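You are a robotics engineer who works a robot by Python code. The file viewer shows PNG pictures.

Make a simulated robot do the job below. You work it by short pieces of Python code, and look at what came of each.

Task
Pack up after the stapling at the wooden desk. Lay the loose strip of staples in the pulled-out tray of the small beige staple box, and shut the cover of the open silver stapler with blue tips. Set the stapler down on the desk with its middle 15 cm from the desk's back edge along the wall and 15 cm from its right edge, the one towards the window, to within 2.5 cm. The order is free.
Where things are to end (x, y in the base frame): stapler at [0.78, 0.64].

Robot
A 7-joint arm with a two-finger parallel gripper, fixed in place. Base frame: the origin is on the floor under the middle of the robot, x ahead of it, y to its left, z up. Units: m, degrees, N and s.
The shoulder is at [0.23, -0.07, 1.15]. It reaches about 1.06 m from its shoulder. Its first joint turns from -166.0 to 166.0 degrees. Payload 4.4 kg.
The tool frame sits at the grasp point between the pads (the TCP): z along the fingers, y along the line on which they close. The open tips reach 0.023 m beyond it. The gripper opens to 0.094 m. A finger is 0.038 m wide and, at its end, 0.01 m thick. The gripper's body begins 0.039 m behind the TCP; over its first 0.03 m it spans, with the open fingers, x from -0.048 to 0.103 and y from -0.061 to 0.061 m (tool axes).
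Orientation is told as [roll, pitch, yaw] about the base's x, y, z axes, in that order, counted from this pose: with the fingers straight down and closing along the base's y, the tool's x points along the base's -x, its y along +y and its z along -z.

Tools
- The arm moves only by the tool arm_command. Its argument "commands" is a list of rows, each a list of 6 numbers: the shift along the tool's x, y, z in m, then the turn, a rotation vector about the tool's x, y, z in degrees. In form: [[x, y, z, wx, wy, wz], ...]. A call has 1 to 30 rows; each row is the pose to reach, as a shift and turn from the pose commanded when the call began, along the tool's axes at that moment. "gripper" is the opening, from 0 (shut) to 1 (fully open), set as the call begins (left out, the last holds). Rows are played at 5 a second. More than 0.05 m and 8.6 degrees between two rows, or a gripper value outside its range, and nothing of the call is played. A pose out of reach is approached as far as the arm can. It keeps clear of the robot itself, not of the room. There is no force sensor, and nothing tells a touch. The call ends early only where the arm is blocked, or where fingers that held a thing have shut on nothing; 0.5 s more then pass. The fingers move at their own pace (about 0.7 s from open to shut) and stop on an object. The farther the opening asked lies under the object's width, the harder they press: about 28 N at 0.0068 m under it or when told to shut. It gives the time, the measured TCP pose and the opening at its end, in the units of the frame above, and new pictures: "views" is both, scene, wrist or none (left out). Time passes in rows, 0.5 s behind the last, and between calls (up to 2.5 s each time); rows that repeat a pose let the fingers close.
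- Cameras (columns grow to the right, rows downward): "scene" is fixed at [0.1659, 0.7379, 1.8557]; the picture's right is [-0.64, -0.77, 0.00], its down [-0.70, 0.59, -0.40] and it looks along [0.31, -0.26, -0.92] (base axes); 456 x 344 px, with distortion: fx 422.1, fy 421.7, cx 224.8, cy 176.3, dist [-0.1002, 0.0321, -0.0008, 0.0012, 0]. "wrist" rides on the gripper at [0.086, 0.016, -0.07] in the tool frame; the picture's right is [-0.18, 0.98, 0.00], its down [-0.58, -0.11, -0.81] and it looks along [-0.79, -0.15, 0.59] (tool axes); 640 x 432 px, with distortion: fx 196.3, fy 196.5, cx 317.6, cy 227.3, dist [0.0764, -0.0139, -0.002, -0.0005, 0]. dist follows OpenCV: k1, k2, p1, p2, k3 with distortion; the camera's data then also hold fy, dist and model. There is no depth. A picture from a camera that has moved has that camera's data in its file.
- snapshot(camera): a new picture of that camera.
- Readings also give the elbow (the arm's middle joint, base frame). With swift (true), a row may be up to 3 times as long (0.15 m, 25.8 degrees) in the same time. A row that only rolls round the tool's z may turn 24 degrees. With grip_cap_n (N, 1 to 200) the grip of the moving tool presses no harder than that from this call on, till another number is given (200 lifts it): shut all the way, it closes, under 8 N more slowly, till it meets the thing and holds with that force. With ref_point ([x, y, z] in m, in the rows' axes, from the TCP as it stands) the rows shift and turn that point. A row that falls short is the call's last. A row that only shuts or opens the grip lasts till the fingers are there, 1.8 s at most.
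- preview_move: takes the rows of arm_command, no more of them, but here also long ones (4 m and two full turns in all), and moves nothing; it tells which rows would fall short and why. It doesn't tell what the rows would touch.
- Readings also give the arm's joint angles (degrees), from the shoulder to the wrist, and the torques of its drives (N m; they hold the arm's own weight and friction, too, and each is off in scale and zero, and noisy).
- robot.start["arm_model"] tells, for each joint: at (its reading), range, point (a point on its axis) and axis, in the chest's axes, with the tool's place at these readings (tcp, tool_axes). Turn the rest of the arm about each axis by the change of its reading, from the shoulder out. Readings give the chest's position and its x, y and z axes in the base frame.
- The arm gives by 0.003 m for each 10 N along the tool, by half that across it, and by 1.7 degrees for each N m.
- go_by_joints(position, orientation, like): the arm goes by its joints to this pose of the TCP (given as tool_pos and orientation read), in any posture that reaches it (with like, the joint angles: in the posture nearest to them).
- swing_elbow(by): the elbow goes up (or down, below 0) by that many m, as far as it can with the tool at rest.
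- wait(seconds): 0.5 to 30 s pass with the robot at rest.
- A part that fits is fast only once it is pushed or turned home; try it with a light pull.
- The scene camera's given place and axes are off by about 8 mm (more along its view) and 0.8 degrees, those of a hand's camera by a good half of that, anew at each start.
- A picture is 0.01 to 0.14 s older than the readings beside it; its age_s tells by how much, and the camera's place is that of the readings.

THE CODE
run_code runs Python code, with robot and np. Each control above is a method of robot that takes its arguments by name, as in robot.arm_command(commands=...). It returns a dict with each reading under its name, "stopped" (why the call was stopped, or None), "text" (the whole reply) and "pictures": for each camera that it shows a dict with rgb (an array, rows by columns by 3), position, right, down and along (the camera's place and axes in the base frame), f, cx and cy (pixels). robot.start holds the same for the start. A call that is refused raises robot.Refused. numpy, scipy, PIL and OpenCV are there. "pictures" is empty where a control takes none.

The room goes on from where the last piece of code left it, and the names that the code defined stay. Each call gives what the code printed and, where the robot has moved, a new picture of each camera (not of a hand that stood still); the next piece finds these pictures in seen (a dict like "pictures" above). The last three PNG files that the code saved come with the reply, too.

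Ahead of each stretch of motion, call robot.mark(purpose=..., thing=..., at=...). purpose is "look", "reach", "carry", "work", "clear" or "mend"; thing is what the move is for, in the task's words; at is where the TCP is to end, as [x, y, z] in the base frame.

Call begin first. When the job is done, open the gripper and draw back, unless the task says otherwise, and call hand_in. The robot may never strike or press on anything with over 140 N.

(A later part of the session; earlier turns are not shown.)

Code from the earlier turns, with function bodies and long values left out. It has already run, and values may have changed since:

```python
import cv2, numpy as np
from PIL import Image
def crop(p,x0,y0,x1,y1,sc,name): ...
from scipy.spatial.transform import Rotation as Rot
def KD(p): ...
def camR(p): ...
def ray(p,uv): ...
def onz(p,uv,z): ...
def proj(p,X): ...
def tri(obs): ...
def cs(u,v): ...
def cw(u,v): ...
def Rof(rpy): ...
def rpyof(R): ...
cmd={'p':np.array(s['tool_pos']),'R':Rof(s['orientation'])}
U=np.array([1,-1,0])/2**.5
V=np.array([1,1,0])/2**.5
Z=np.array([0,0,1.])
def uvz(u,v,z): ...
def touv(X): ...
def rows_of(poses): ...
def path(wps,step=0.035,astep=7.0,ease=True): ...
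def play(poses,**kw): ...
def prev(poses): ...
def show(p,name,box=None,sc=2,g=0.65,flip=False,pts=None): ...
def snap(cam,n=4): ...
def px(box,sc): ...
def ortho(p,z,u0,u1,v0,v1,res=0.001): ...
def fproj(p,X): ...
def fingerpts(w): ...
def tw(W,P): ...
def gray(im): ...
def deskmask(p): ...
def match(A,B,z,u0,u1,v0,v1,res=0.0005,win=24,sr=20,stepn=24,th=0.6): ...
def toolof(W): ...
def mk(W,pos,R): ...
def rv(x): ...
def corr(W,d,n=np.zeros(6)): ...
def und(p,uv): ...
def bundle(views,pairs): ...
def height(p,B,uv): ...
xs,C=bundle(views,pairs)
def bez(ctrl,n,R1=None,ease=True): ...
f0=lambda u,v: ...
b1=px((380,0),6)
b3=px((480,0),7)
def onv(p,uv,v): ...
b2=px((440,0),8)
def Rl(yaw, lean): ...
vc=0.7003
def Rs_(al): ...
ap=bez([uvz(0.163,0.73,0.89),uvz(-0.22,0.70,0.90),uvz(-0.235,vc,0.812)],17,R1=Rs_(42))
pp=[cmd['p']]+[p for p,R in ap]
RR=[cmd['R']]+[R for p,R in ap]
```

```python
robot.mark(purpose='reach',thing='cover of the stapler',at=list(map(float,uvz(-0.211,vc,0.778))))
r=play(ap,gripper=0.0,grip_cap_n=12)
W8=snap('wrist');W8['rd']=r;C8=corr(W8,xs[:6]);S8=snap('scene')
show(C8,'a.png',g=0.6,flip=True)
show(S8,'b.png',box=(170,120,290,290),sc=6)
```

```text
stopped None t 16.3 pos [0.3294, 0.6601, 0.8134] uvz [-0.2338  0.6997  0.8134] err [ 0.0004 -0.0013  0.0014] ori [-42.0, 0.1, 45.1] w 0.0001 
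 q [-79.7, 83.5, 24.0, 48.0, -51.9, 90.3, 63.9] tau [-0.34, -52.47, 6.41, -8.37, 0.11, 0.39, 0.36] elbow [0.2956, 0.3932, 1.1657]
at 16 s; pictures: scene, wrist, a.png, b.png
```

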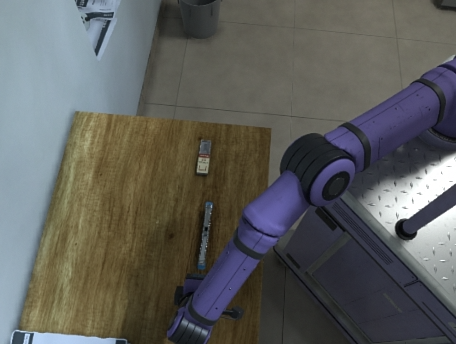

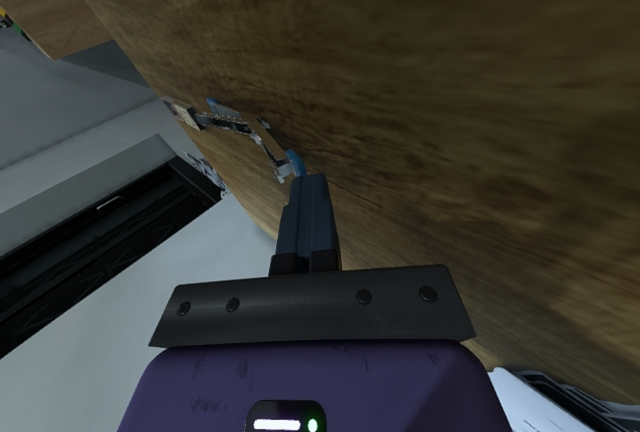

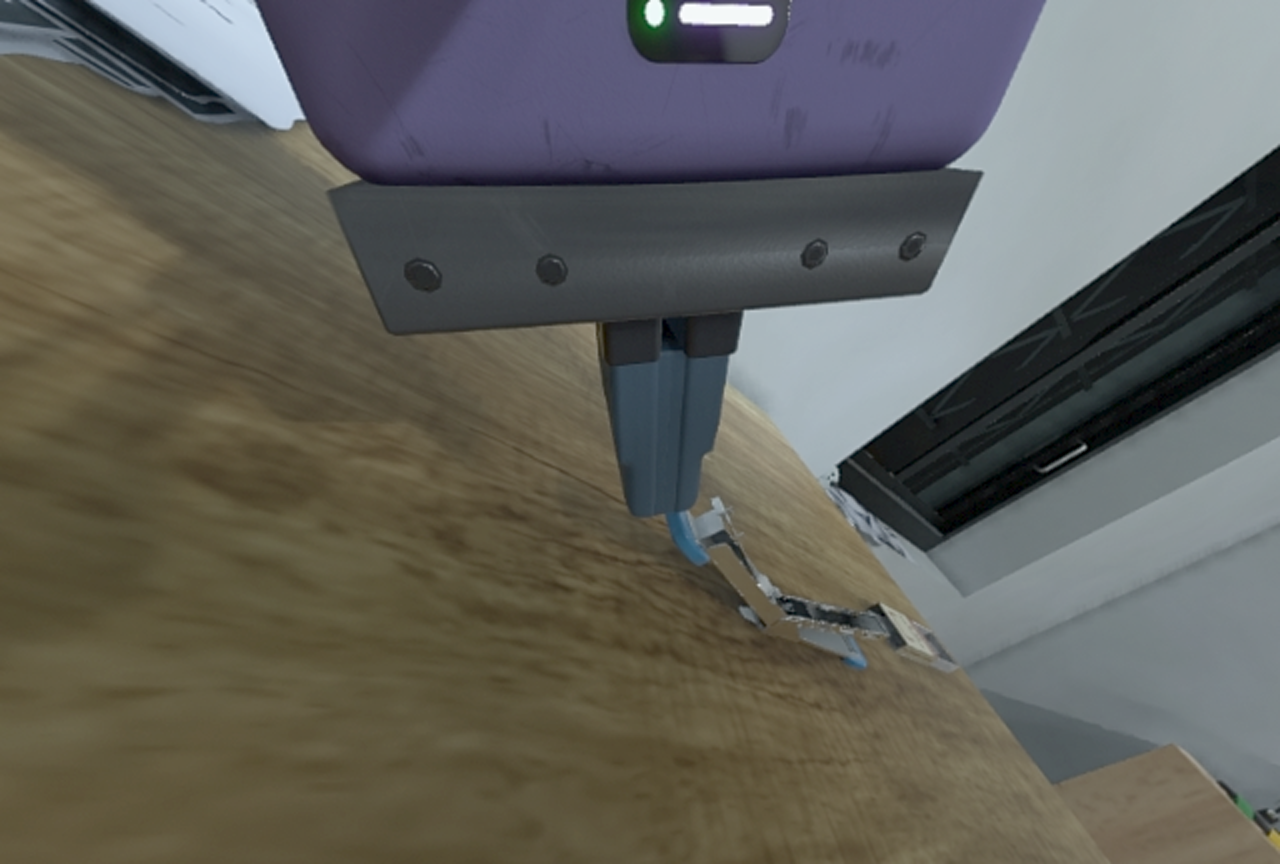

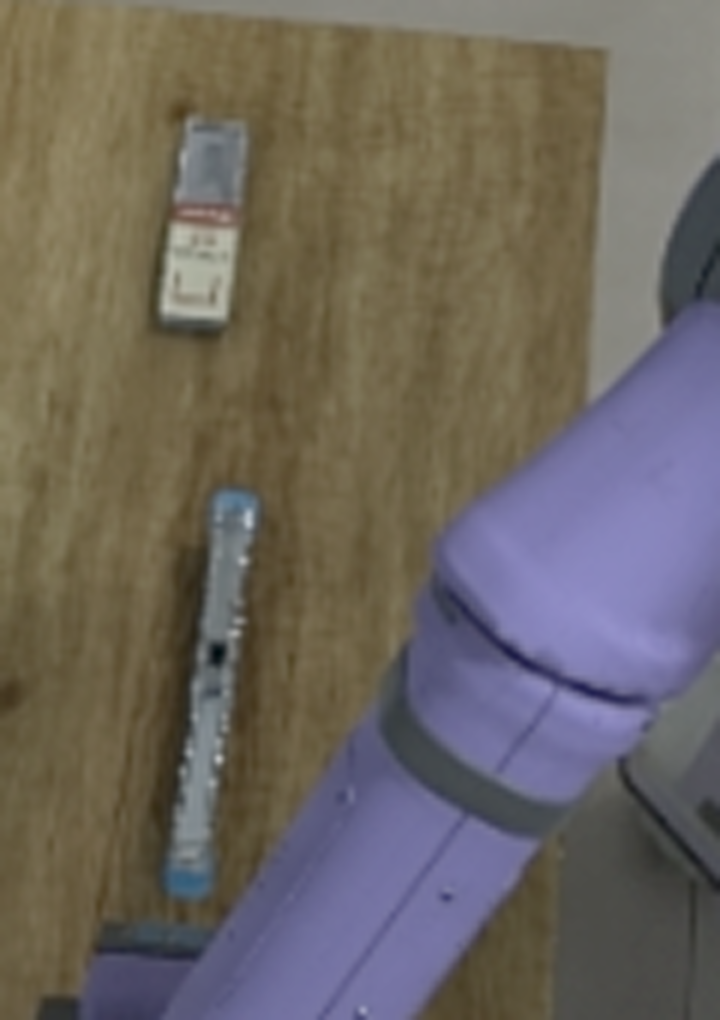

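```python
def side(p,v,name,u0=-0.22,u1=0.01,z0=0.74,z1=0.82,res=0.0002,g=0.55,grid=True):
    us=np.arange(u0,u1,res);zs=np.arange(z1,z0,-res);uu,zz=np.meshgrid(us,zs)
    q=fproj(p,uu.reshape(-1,1)*U+v*V+zz.reshape(-1,1)*Z).reshape(len(zs),len(us),2).astype(np.float32)
    im=cv2.remap(p['rgb'],q[...,0],q[...,1],cv2.INTER_CUBIC);im=(255*(im/255.)**g).astype(np.uint8)
    if grid:
        for u in np.arange(np.ceil(u0*100),u1*100):
            for z in np.arange(np.ceil(z0*100),z1*100):
                cv2.circle(im,(int(round((u/100-u0)/res)),int(round((z1-z/100)/res))),1,(255,0,0),-1)
            cv2.putText(im,'%d'%u,(int((u/100-u0)/res)-10,12),0,0.4,(255,255,0),1)
        for z in np.arange(np.ceil(z0*100),z1*100): cv2.putText(im,'%d'%z,(0,int((z1-z/100)/res)+4),0,0.4,(255,255,0),1)
    Image.fromarray(im).save(name)
side(C8,vc-0.0085,'a.png')
show(C8,'b.png',box=(190,85,330,195),sc=8,g=0.55,flip=True)
print(touv(C8['position']))
for z in (0.78,0.785,0.79): print(touv(onz(C['S'],cs(188,897),z)),touv(onz(C['S'],cs(165,880),z)),touv(onz(C['S'],cs(212,882),z)))
print(touv(onz(C['S'],cs(236,490),0.753)))
```

```text
[-0.2924  0.6116  0.8507]
[-0.1967  0.6987  0.78  ] [-0.1905  0.7092  0.78  ] [-0.1893  0.6893  0.78  ]
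[-0.1977  0.6984  0.785 ] [-0.1915  0.7089  0.785 ] [-0.1903  0.689   0.785 ]
[-0.1986  0.6981  0.79  ] [-0.1925  0.7085  0.79  ] [-0.1913  0.6887  0.79  ]
[-0.0018  0.7004  0.753 ]
at 16 s; pictures: a.png, b.png
```

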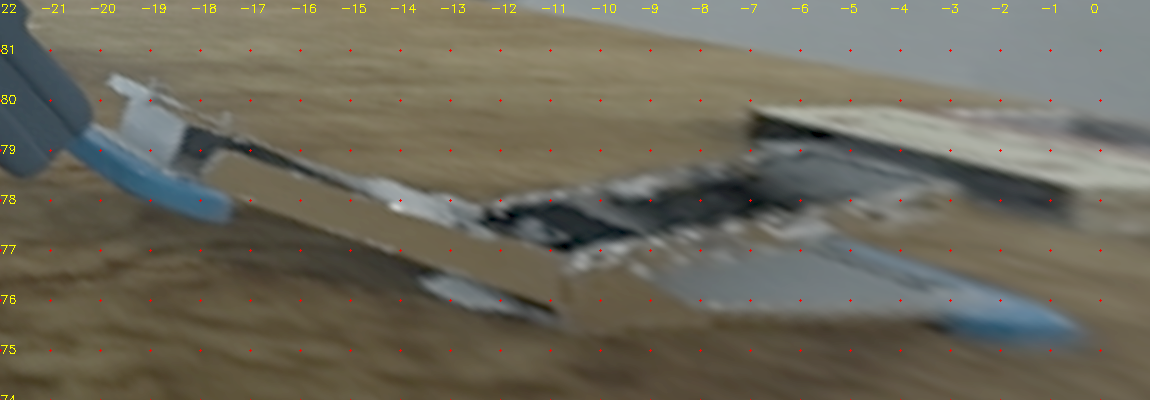

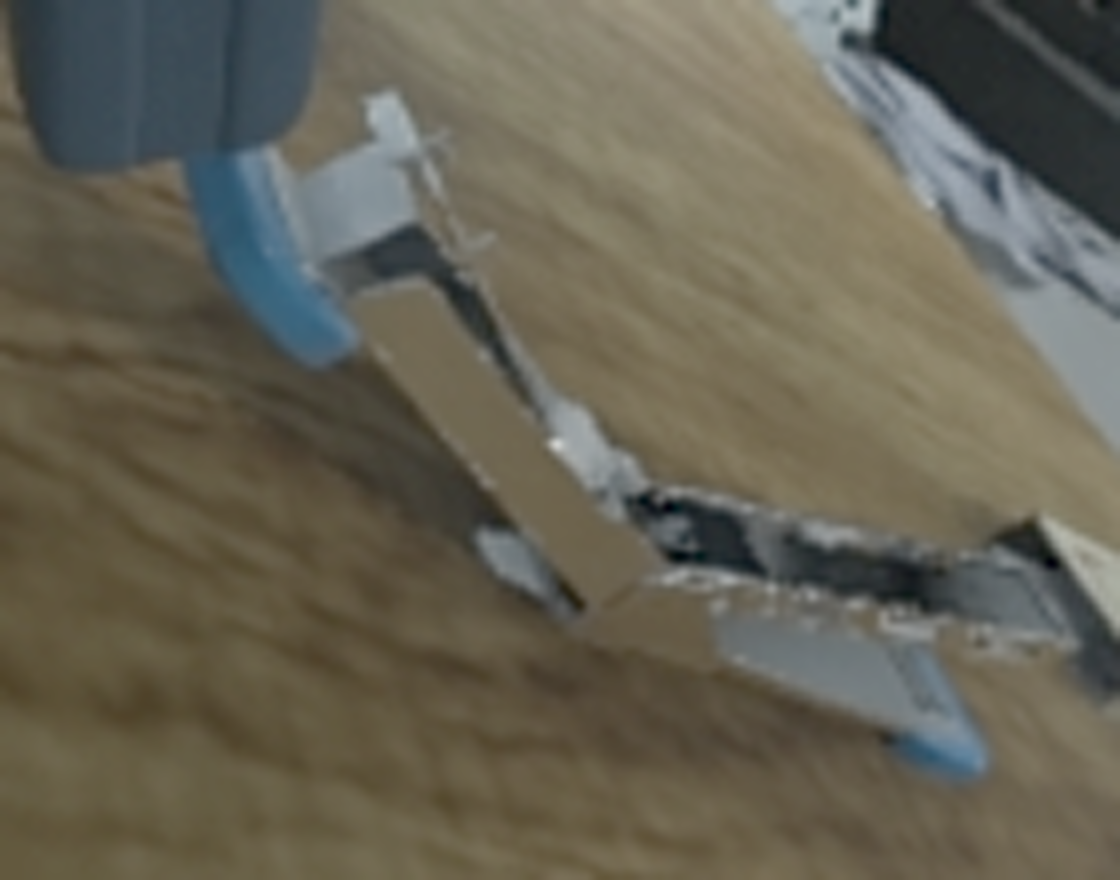

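```python
H=np.array([-0.1035,0.7645]);Pt=np.array([0,-0.0105,0.023])
def Ppose(u,z,al,v=None):
    R=Rs_(al);return uvz(u,vc if v is None else v,z)-R@Pt,R
def arc(th,al,rr=0.0865): return Ppose(H[0]+rr*np.cos(np.radians(th)),H[1]+rr*np.sin(np.radians(th)),al)
ps=[Ppose(-0.210,0.792,42),Ppose(-0.204,0.779,42),Ppose(-0.196,0.771,42),Ppose(-0.190,0.769,42),arc(174,42),arc(169,41),arc(161,38),arc(151,33),arc(140,27),arc(130,22)]
robot.mark(purpose='work',thing='cover of the stapler',at=list(map(float,arc(19,0)[0])))
r=play(ps)
W9=snap('wrist');W9['rd']=r;C9=corr(W9,xs[:6])
side(C9,vc-0.0085,'a.png',z1=0.88)
show(C9,'b.png',box=(170,40,390,240),sc=5,g=0.55,flip=True)
```

```text
stopped None t 18.8 pos [0.3695, 0.6219, 0.8518] uvz [-0.1785  0.701   0.8518] err [-0.0002  0.0012  0.0036] ori [-21.9, 0.0, 45.2] w 0.0001 
 q [-65.3, 70.4, 31.7, 73.8, -52.7, 67.5, 69.2] tau [1.02, -47.73, 10.54, -7.21, 0.41, 0.17, 0.24] elbow [0.3989, 0.3485, 1.276]
at 19 s; pictures: scene, wrist, a.png, b.png
```

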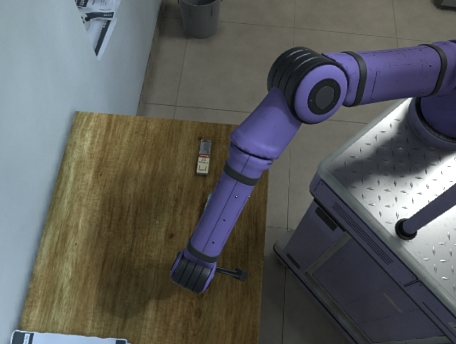

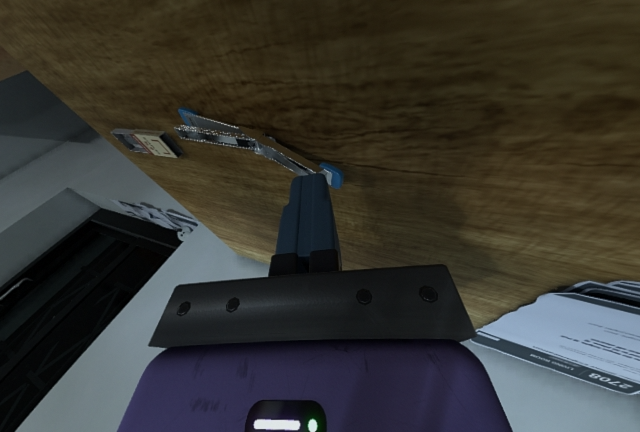

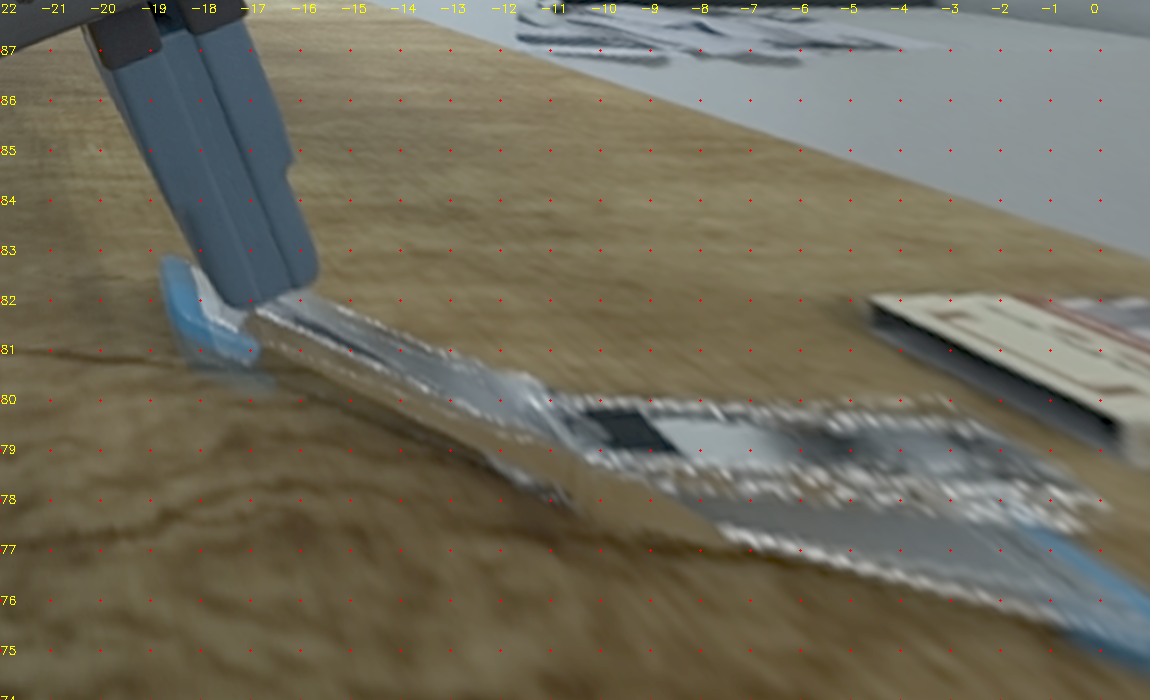

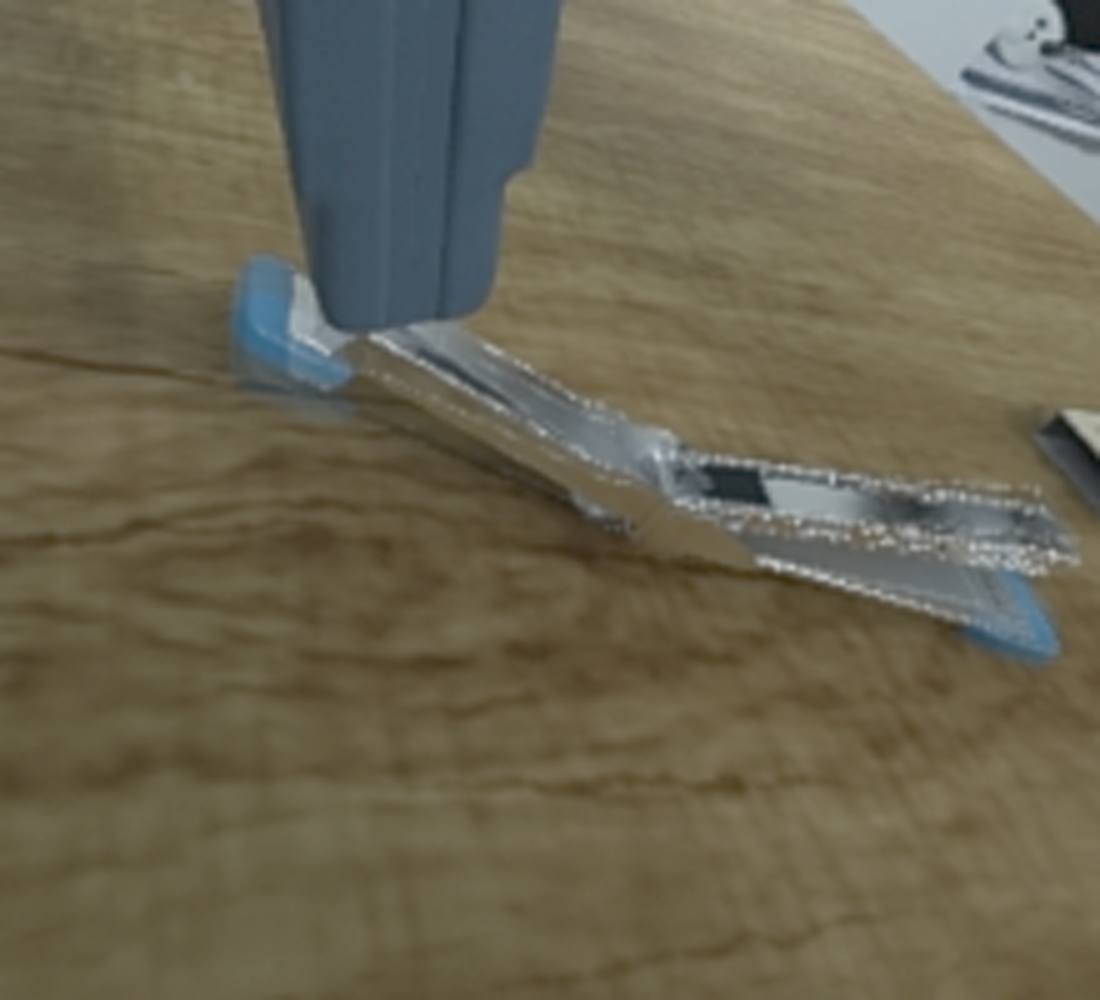

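```python
W9b=snap('wrist');W9b['rd']=r;C9b=corr(W9b,xs[:6]);S9=snap('scene')
show(C9b,'b.png',box=(160,80,360,210),sc=6,g=0.55,flip=True)
def top(p,z,name,u0=-0.22,u1=0.1,v0=0.64,v1=0.8,res=0.0003,g=0.55):
    im=ortho(p,z,u0,u1,v0,v1,res);im=(255*(im/255.)**g).astype(np.uint8)
    for u in np.arange(np.ceil(u0*100),u1*100):
        for v in np.arange(np.ceil(v0*100),v1*100):
            cv2.circle(im,(int(round((u/100-u0)/res)),int(round((v1-v/100)/res))),1,(255,0,0),-1)
        cv2.putText(im,'%d'%u,(int((u/100-u0)/res)-10,12),0,0.35,(255,255,0),1)
    for v in np.arange(np.ceil(v0*100),v1*100): cv2.putText(im,'%d'%v,(0,int((v1-v/100)/res)+4),0,0.35,(255,255,0),1)
    Image.fromarray(im).save(name)
top(C9b,0.755,'a.png')
show(S9,'c.png',box=(160,120,290,300),sc=5)
print(touv(C9b['position']))
```

```text
[-0.2212  0.6143  0.9045]
at 19 s; pictures: b.png, a.png, c.png
```

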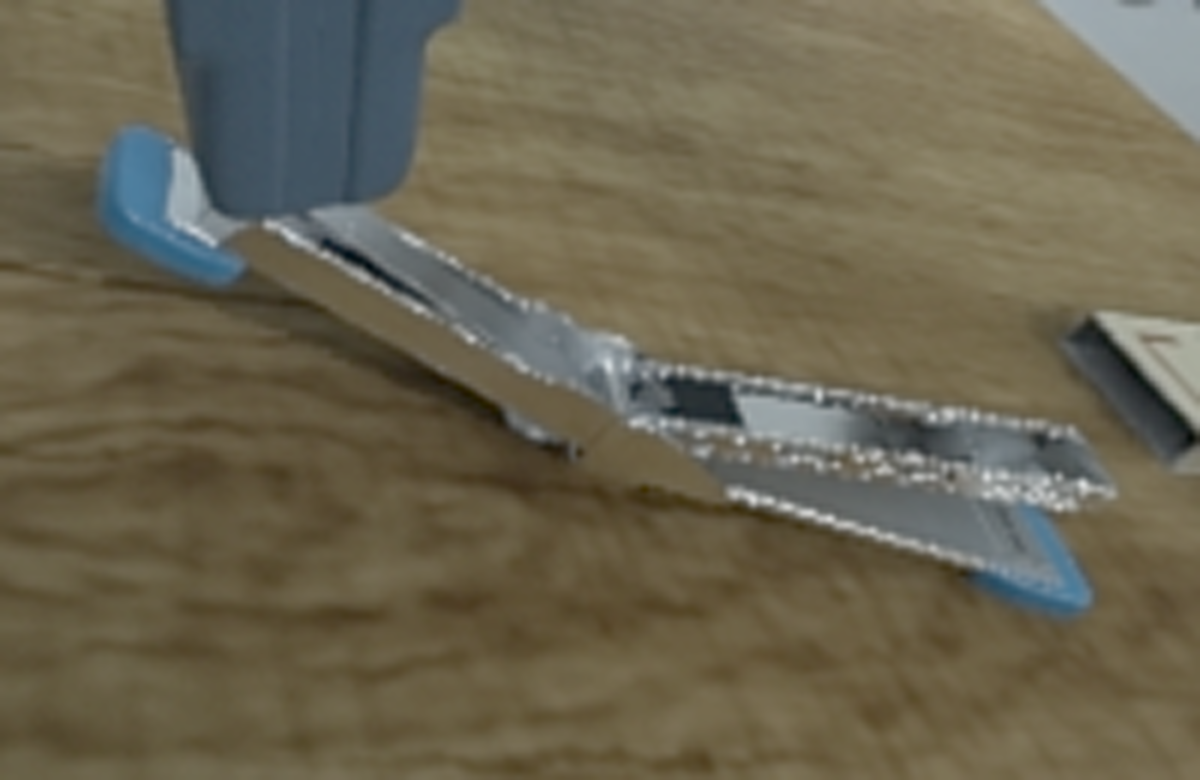

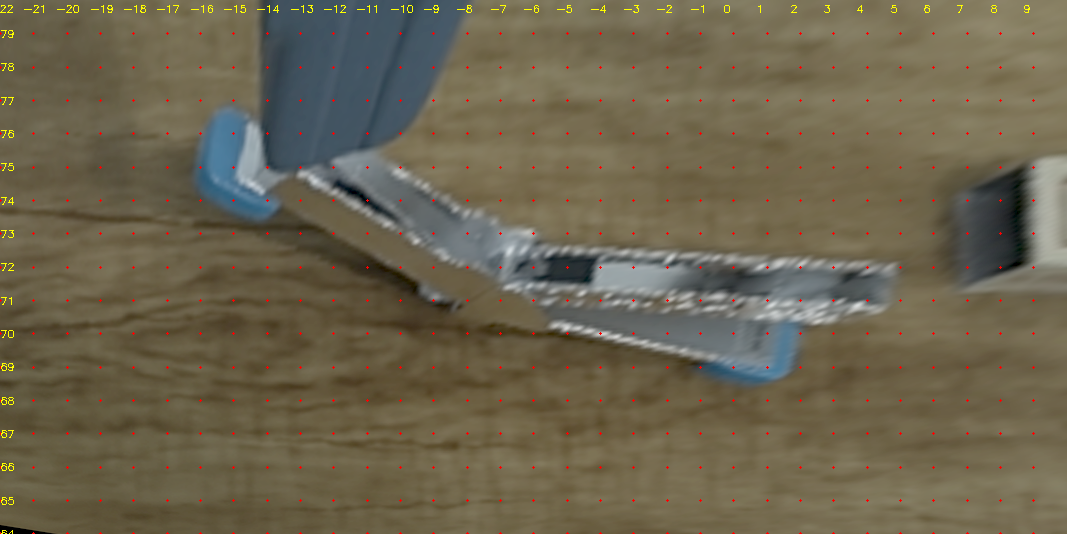

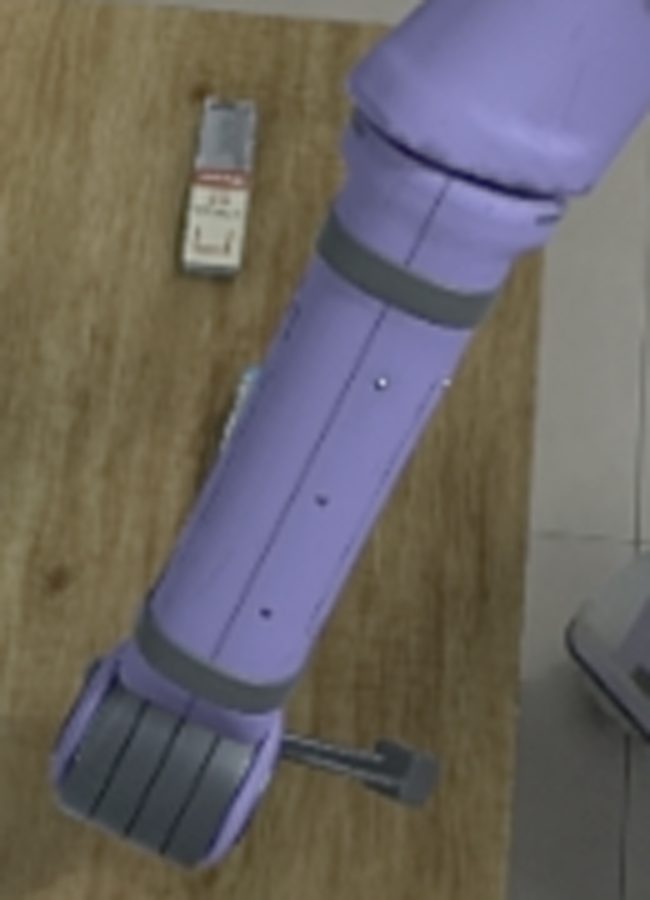

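```python
gh=np.clip(4*W9['rgb'].astype(float)-3*W9b['rgb'],0,255).astype(np.uint8)
show(dict(C9,rgb=cv2.GaussianBlur(gh,(0,0),0.6)),'a.png',box=(160,80,360,210),sc=6,g=0.55,flip=True)
f9=lambda u,v:px((160,80),6)(1199-u,779-v)
f8=lambda u,v:px((190,85),8)(1119-u,879-v)
A=touv(onz(C9b,f9(730,494),0.755));B=touv(onz(C9b,f9(1055,583),0.755));print(A,B,np.degrees(np.arctan2(*(B-A)[[1,0]])))
A8=touv(onz(C8,f8(722,660),0.755));B8=touv(onz(C8,f8(935,737),0.755));print(A8,B8,np.degrees(np.arctan2(*(B8-A8)[[1,0]])))
def onplane(p,uv,X0,n):
    o,d=ray(p,uv);return o+d*((X0-o)@n)/(d@n)
def frame(A,B):
    e1=(B-A)/np.linalg.norm(B-A);e1=uvz(*e1);e2=np.cross(Z,e1);return uvz(*A),e1,e2
for nm,Cc,(AA,BB),pts in [('before',C8,(A8,B8),dict(sidetop=f8(430,280),capback=f8(358,345),hb=f8(590,622),ht=f8(650,578))),('after',C9b,(A,B),dict(sidetop=f9(265,222),capback=f9(245,265),hb=f9(583,450),ht=f9(625,415)))]:
    O,e1,e2=frame(AA,BB)
    for k,q in pts.items():
        X=onplane(Cc,q,O,e2);print(nm,k,round((X-O)@e1,4),round(X[2],4),touv(X))
```

```text
[-0.0545  0.7024  0.755 ] [0.0092 0.69   0.755 ] -11.038737007124265
[-0.0728  0.6942  0.755 ] [-0.0162  0.6944  0.755 ] 0.13531961360418715
before sidetop -0.0988 0.7885 [-0.1716  0.694   0.7885]
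before capback -0.0977 0.7781 [-0.1705  0.694   0.7781]
before hb -0.0273 0.7536 [-0.1001  0.6942  0.7536]
before ht -0.0283 0.7637 [-0.1012  0.6942  0.7637]
after sidetop -0.0962 0.7857 [-0.149   0.7208  0.7857]
after capback -0.0957 0.7764 [-0.1484  0.7207  0.7764]
after hb -0.0283 0.7561 [-0.0823  0.7078  0.7561]
after ht -0.0266 0.7665 [-0.0806  0.7075  0.7665]
at 19 s; pictures: a.png
```

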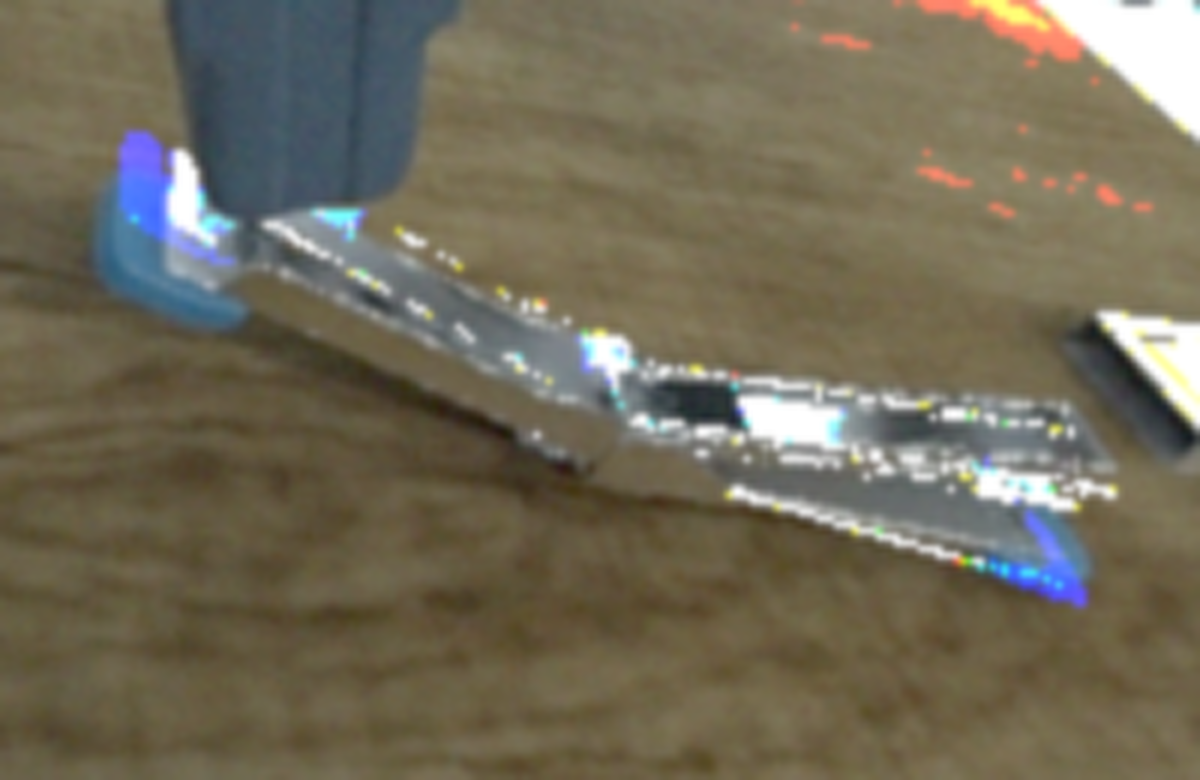

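```python
st={'H':uvz(-0.0815,0.715,0.7645),'ang':-45-11.0}
def E():
    a=np.radians(st['ang']);e1=np.array([np.cos(a),np.sin(a),0]);return e1,np.cross(Z,e1)
def RL(lam):
    e1,e2=E();return rv(np.radians(lam)*e2)@Rof([0,0,st['ang']+180])
G=np.array([0,0,0.006])
def cappose(th,lam,rr=0.085,back=0):
    e1,e2=E();R=RL(lam);c=st['H']+rr*(np.cos(np.radians(th))*e1+np.sin(np.radians(th))*Z)
    return c-R@(G+np.array([0,0,back])),R
pre=cappose(168,-55,back=0.05)
print(touv(pre[0]),rpyof(pre[1]))
ap=bez([uvz(-0.215,0.725,0.86),pre[0]],12,R1=pre[1],ease=False)
def chk(ps):
    pp=[cmd['p']]+[p for p,R in ps];RR=[cmd['R']]+[R for p,R in ps]
    print('max step',np.linalg.norm(np.diff(pp,axis=0),axis=1).max(),max(np.degrees(Rot.from_matrix(RR[i].T@RR[i+1]).magnitude()) for i in range(len(ps))))
chk(ap)
prev(ap+[cappose(168-d,-55+d) for d in range(0,111,10)]+[cappose(38,36),cappose(16,17),(np.array([0.78,0.64,0.81])-0.04*np.array([np.cos(1.2),np.sin(1.2),0]),Rl(69,-17))])
```

```text
[-0.2081  0.7396  0.8143] [ -0.  55. 124.]
max step 0.006074430128968114 7.2148048213078395
would fall short: row 11, 12 (row 11: joint 6 at its end (1 is at the shoulder); short by 0.003 m and 3.0 degrees; another posture of the arm reaches the last pose)
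at 19 s; pictures: scene, wrist
```

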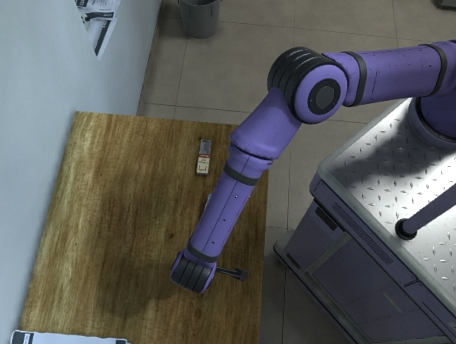

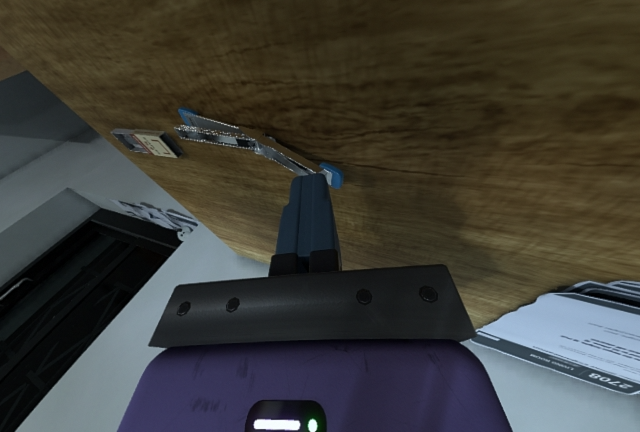

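```python
for l0 in (-50,-47,-44):
    pre=cappose(168,l0,back=0.045)
    ap=bez([uvz(-0.205,0.725,0.86),pre[0]],12,R1=pre[1],ease=False)
    print(l0,end=' ')
    prev(ap+[cappose(168-d,l0+d) for d in range(0,111,10)]+[cappose(38,36),cappose(16,17),(np.array([0.78,0.64,0.81])-0.04*np.array([np.cos(1.2),np.sin(1.2),0]),Rl(69,-17))])
```

```text
-50 every row is in reach
-47 every row is in reach
-44 every row is in reach
at 19 s; pictures: scene, wrist
```

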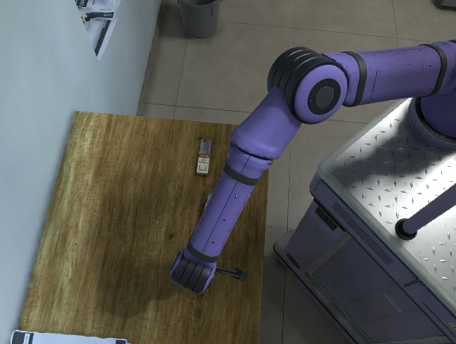

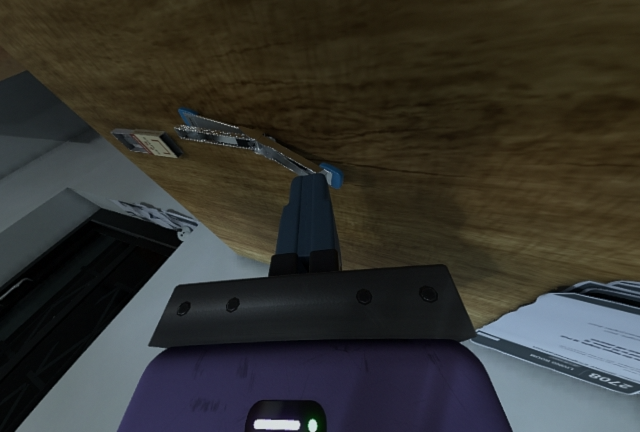

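```python
l0=-47
pre=cappose(168,l0,back=0.045)
ap=bez([uvz(-0.205,0.725,0.865),pre[0]],11,R1=pre[1],ease=False);chk(ap)
e1,e2=E()
cov=np.array([st['H']+a_*e1+b_*e2+c_*Z for a_,c_ in [(-0.094,0.02),(-0.08,0.036),(-0.068,0.024),(-0.04,0.015)] for b_ in (-0.01,0,0.01)])
def clearance(p,R,w=0.047):
    q=(cov-p)@R;q[:,1]=np.abs(q[:,1])
    lo=np.array([-0.019,0,-0.04]);hi=np.array([0.019,w/2+0.014,0.023])
    return np.linalg.norm(np.maximum(0,np.maximum(lo-q,q-hi)),axis=1).min()
cl=[round(float(clearance(*x)),3) for x in ap];print(cl)
assert min(cl)>0.008
robot.mark(purpose='mend',thing='cover of the stapler',at=list(map(float,pre[0])))
r=play(ap,gripper=0.5)
W10=snap('wrist');W10=snap('wrist');W10['rd']=r;C10=corr(W10,xs[:6])
show(C10,'a.png',box=(200,0,440,260),sc=4,g=0.55,pts=np.r_[cov,[st['H']]])
```

```text
max step 0.006116084510389574 7.6382917386978555
[0.03, 0.033, 0.035, 0.036, 0.035, 0.033, 0.031, 0.028, 0.025, 0.021, 0.018]
stopped None t 21.7 pos [0.3823, 0.6618, 0.8184] uvz [-0.1976  0.7383  0.8184] err [ 0.0017 -0.0013  0.0014] ori [0.4, 47.1, 124.3] w 0.0477 
 q [-76.1, 91.2, 32.9, 32.6, -59.0, 104.5, -25.9] tau [1.34, -52.82, 6.15, -8.22, 0.11, 0.34, 0.32] elbow [0.3196, 0.3857, 1.1069]
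at 22 s; pictures: scene, wrist, a.png
```

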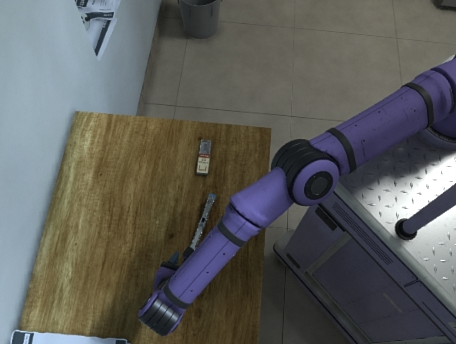

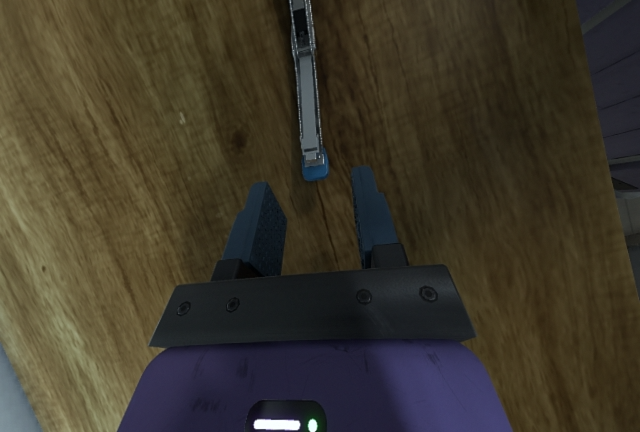

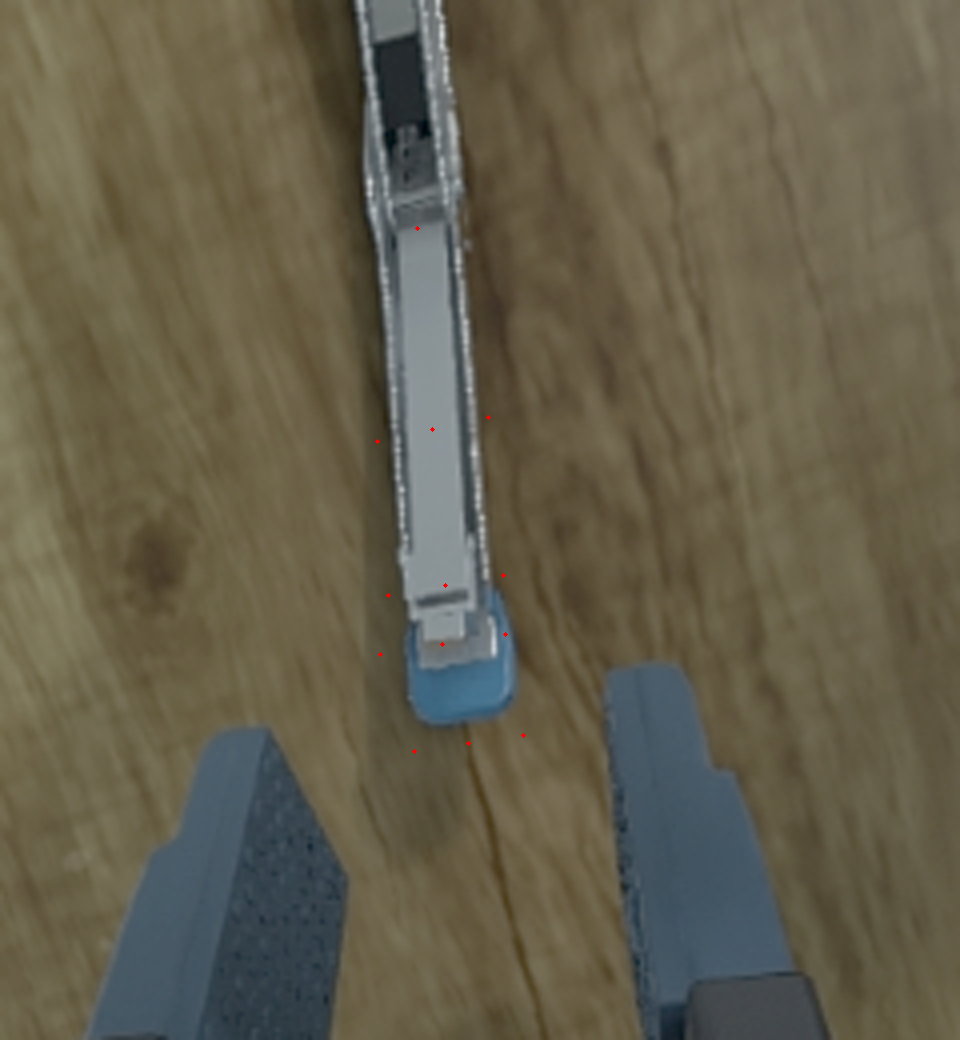

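```python
g10=px((200,0),4)
S10=snap('scene');CS=dict(C['S'],rgb=S10['rgb'])
for k,o in dict(pin=[(C10,g10(416,199)),(C9b,f9(618,380))],tip=[(C10,g10(466,721)),(C9b,f9(108,170))],blk=[(C10,g10(396,38)),(C9b,f9(737,407))],metal=[(C10,g10(497,657)),(C9b,f9(168,215))]).items():
    X,er=tri(o);print(k,touv(X),er)
for k,q,z in [('pin',g10(416,199),0.7645),('tip',g10(466,721),0.785),('blk',g10(396,38),0.768),('capL',g10(407,680),0.783),('capR',g10(515,668),0.783),('sL',g10(395,420),0.778),('sR',g10(474,410),0.778),('mL',g10(358,0),0.771),('mR',g10(423,0),0.771)]: print(k,touv(onz(C10,q,z)))
show(S10,'a.png',box=(170,170,250,270),sc=9,pts=None)
show(C10,'b.png',box=(275,0,335,70),sc=13,g=0.55)
```

```text
pin [-0.0786  0.7137  0.7664] [0.0001, 0.0001]
tip [-0.1693  0.7325  0.7799] [0.0001, 0.0001]
blk [-0.057   0.7095  0.7681] [0.0004, 0.0004]
metal [-0.1614  0.7236  0.7818] [0.0005, 0.0005]
pin [-0.0773  0.7137  0.7645]
tip [-0.1701  0.7319  0.785 ]
blk [-0.0564  0.7093  0.768 ]
capL [-0.1594  0.7401  0.783 ]
capR [-0.164   0.7209  0.783 ]
sL [-0.1162  0.7284  0.778 ]
sR [-0.12    0.7147  0.778 ]
mL [-0.0514  0.7137  0.771 ]
mR [-0.056   0.7035  0.771 ]
at 22 s; pictures: a.png, b.png
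```

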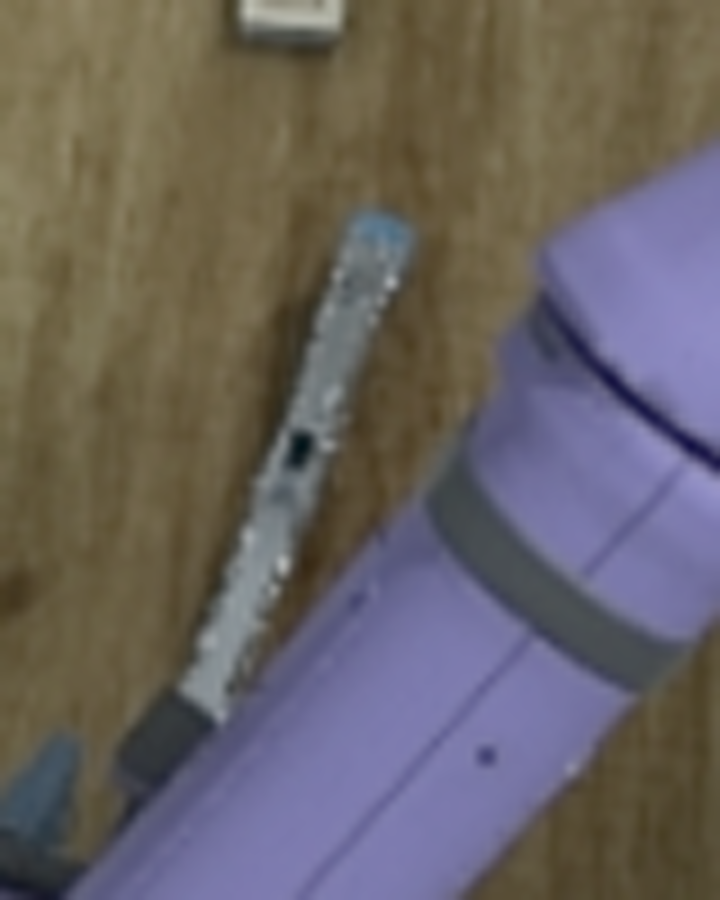

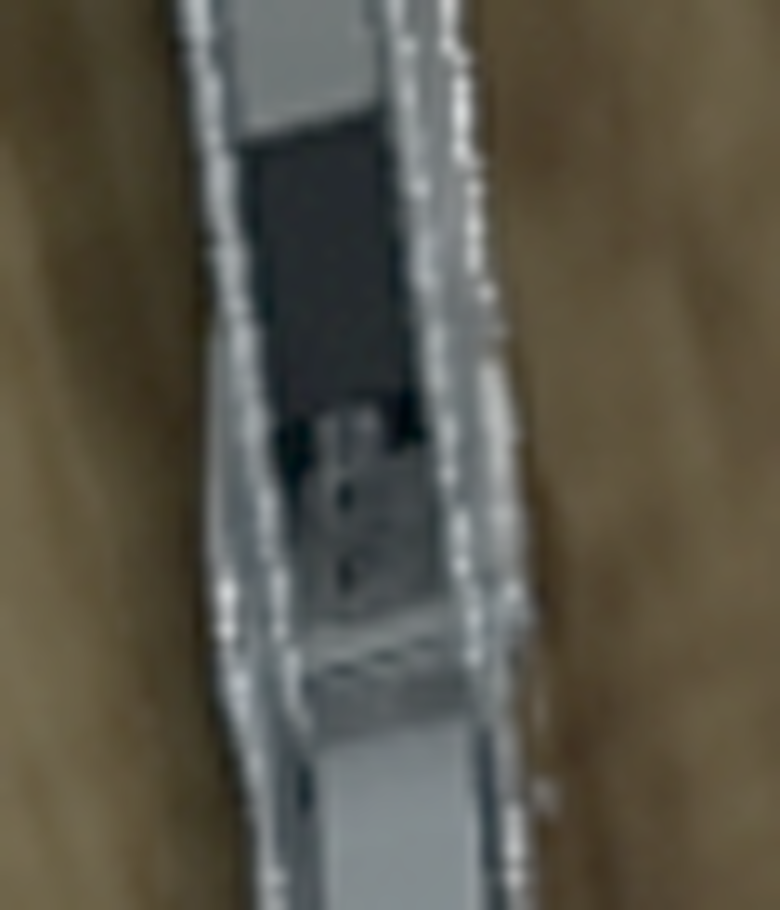

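```python
st['H']=uvz(-0.0765,0.7137,0.763);st['ang']=-45-11.2
RRc=0.086
gp=cappose(168,l0,RRc)
robot.mark(purpose='reach',thing='cover of the stapler',at=list(map(float,gp[0])))
p0=cmd['p'].copy()
r=play([(p0+(gp[0]-p0)*t,gp[1]) for t in (0.3,0.7,0.93,1.0)])
Wa=snap('wrist');Wa['rd']=r;Ca=corr(Wa,xs[:6])
e1,e2=E();cc=st['H']+RRc*(np.cos(np.radians(168))*e1+np.sin(np.radians(168))*Z)
show(Ca,'a.png',box=(200,20,440,280),sc=4,g=0.55,pts=[st['H'],cc+0.0097*e2,cc-0.0097*e2])
```

```text
stopped None t 22.9 pos [0.4024, 0.6327, 0.7859] uvz [-0.1628  0.7319  0.7859] err [0.0011 0.0004 0.0009] ori [0.3, 47.2, 124.2] w 0.0477 
 q [-71.3, 90.0, 34.3, 42.9, -61.2, 99.6, -20.8] tau [2.31, -50.92, 7.94, -7.89, 0.13, 0.47, 0.31] elbow [0.3548, 0.3795, 1.1172]
at 23 s; pictures: scene, wrist, a.png
```

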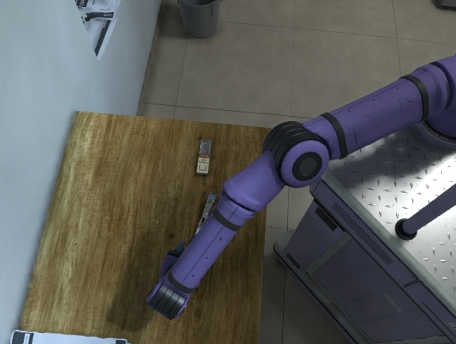

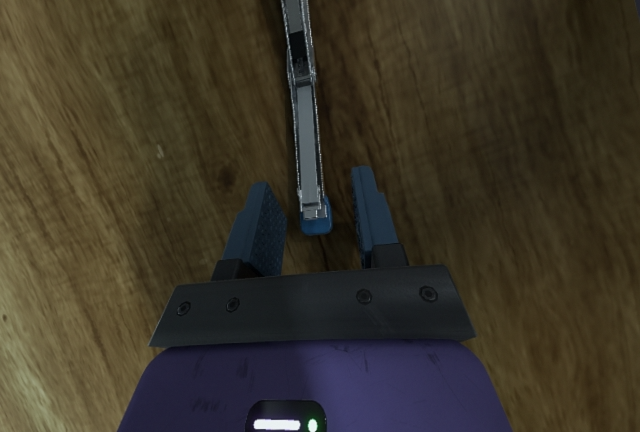

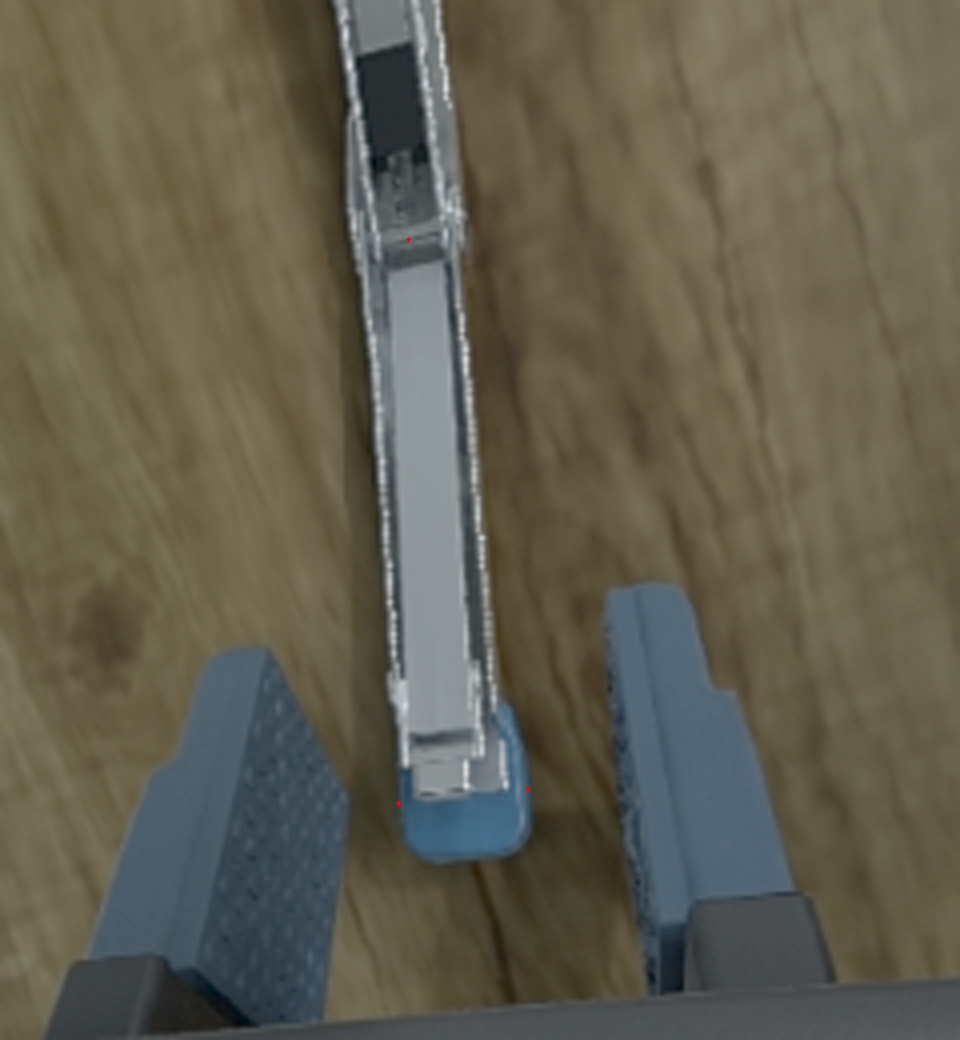

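```python
r=play([gp],gripper=0.0,grip_cap_n=25)
Wb=snap('wrist',1);Wb['rd']=r;Cb=corr(Wb,xs[:6])
show(Cb,'a.png',box=(200,0,440,260),sc=4,g=0.55,pts=[st['H']])
if 0.012<r['width']<0.023:
    robot.mark(purpose='work',thing='cover of the stapler',at=list(map(float,cappose(66,l0+102,RRc)[0])))
    r=play([cappose(168-d,l0+d,RRc) for d in (3,9,16,23,30,36,40)])
    Wc=snap('wrist',2);Wc=snap('wrist');Wc['rd']=r;Cc=corr(Wc,xs[:6])
    def bp(a_,b_,z): return st['H']*[1,1,0]+a_*e1+b_*e2+z*Z
    marks=[st['H'],bp(0.0836,0.0057,0.778),bp(0.0836,-0.0057,0.778),bp(0.099,0,0.753)]
    show(Cc,'b.png',box=(200,0,440,260),sc=4,g=0.55,pts=marks)
```

```text
stopped None t 24.3 pos [0.4029, 0.6332, 0.7861] uvz [-0.1628  0.7326  0.7861] err [0.0016 0.0009 0.0011] ori [0.2, 47.1, 124.1] w 0.0188 
 q [-71.4, 90.1, 34.2, 42.6, -61.2, 99.8, -20.9] tau [0.46, -50.74, 6.94, -7.57, 0.23, 0.39, 0.25] elbow [0.3556, 0.3805, 1.1143]
stopped None t 26.2 pos [0.4198, 0.6018, 0.8375] uvz [-0.1287  0.7224  0.8375] err [-0.0009 -0.0016  0.0008] ori [-0.1, 7.0, 123.9] w 0.0188 
 q [-48.8, 73.9, 46.4, 81.0, -63.1, 59.2, -9.6] tau [1.0, -44.98, 13.0, -5.75, 0.19, -0.06, 0.36] elbow [0.5077, 0.2936, 1.2512]
at 26 s; pictures: scene, wrist, a.png, b.png
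```

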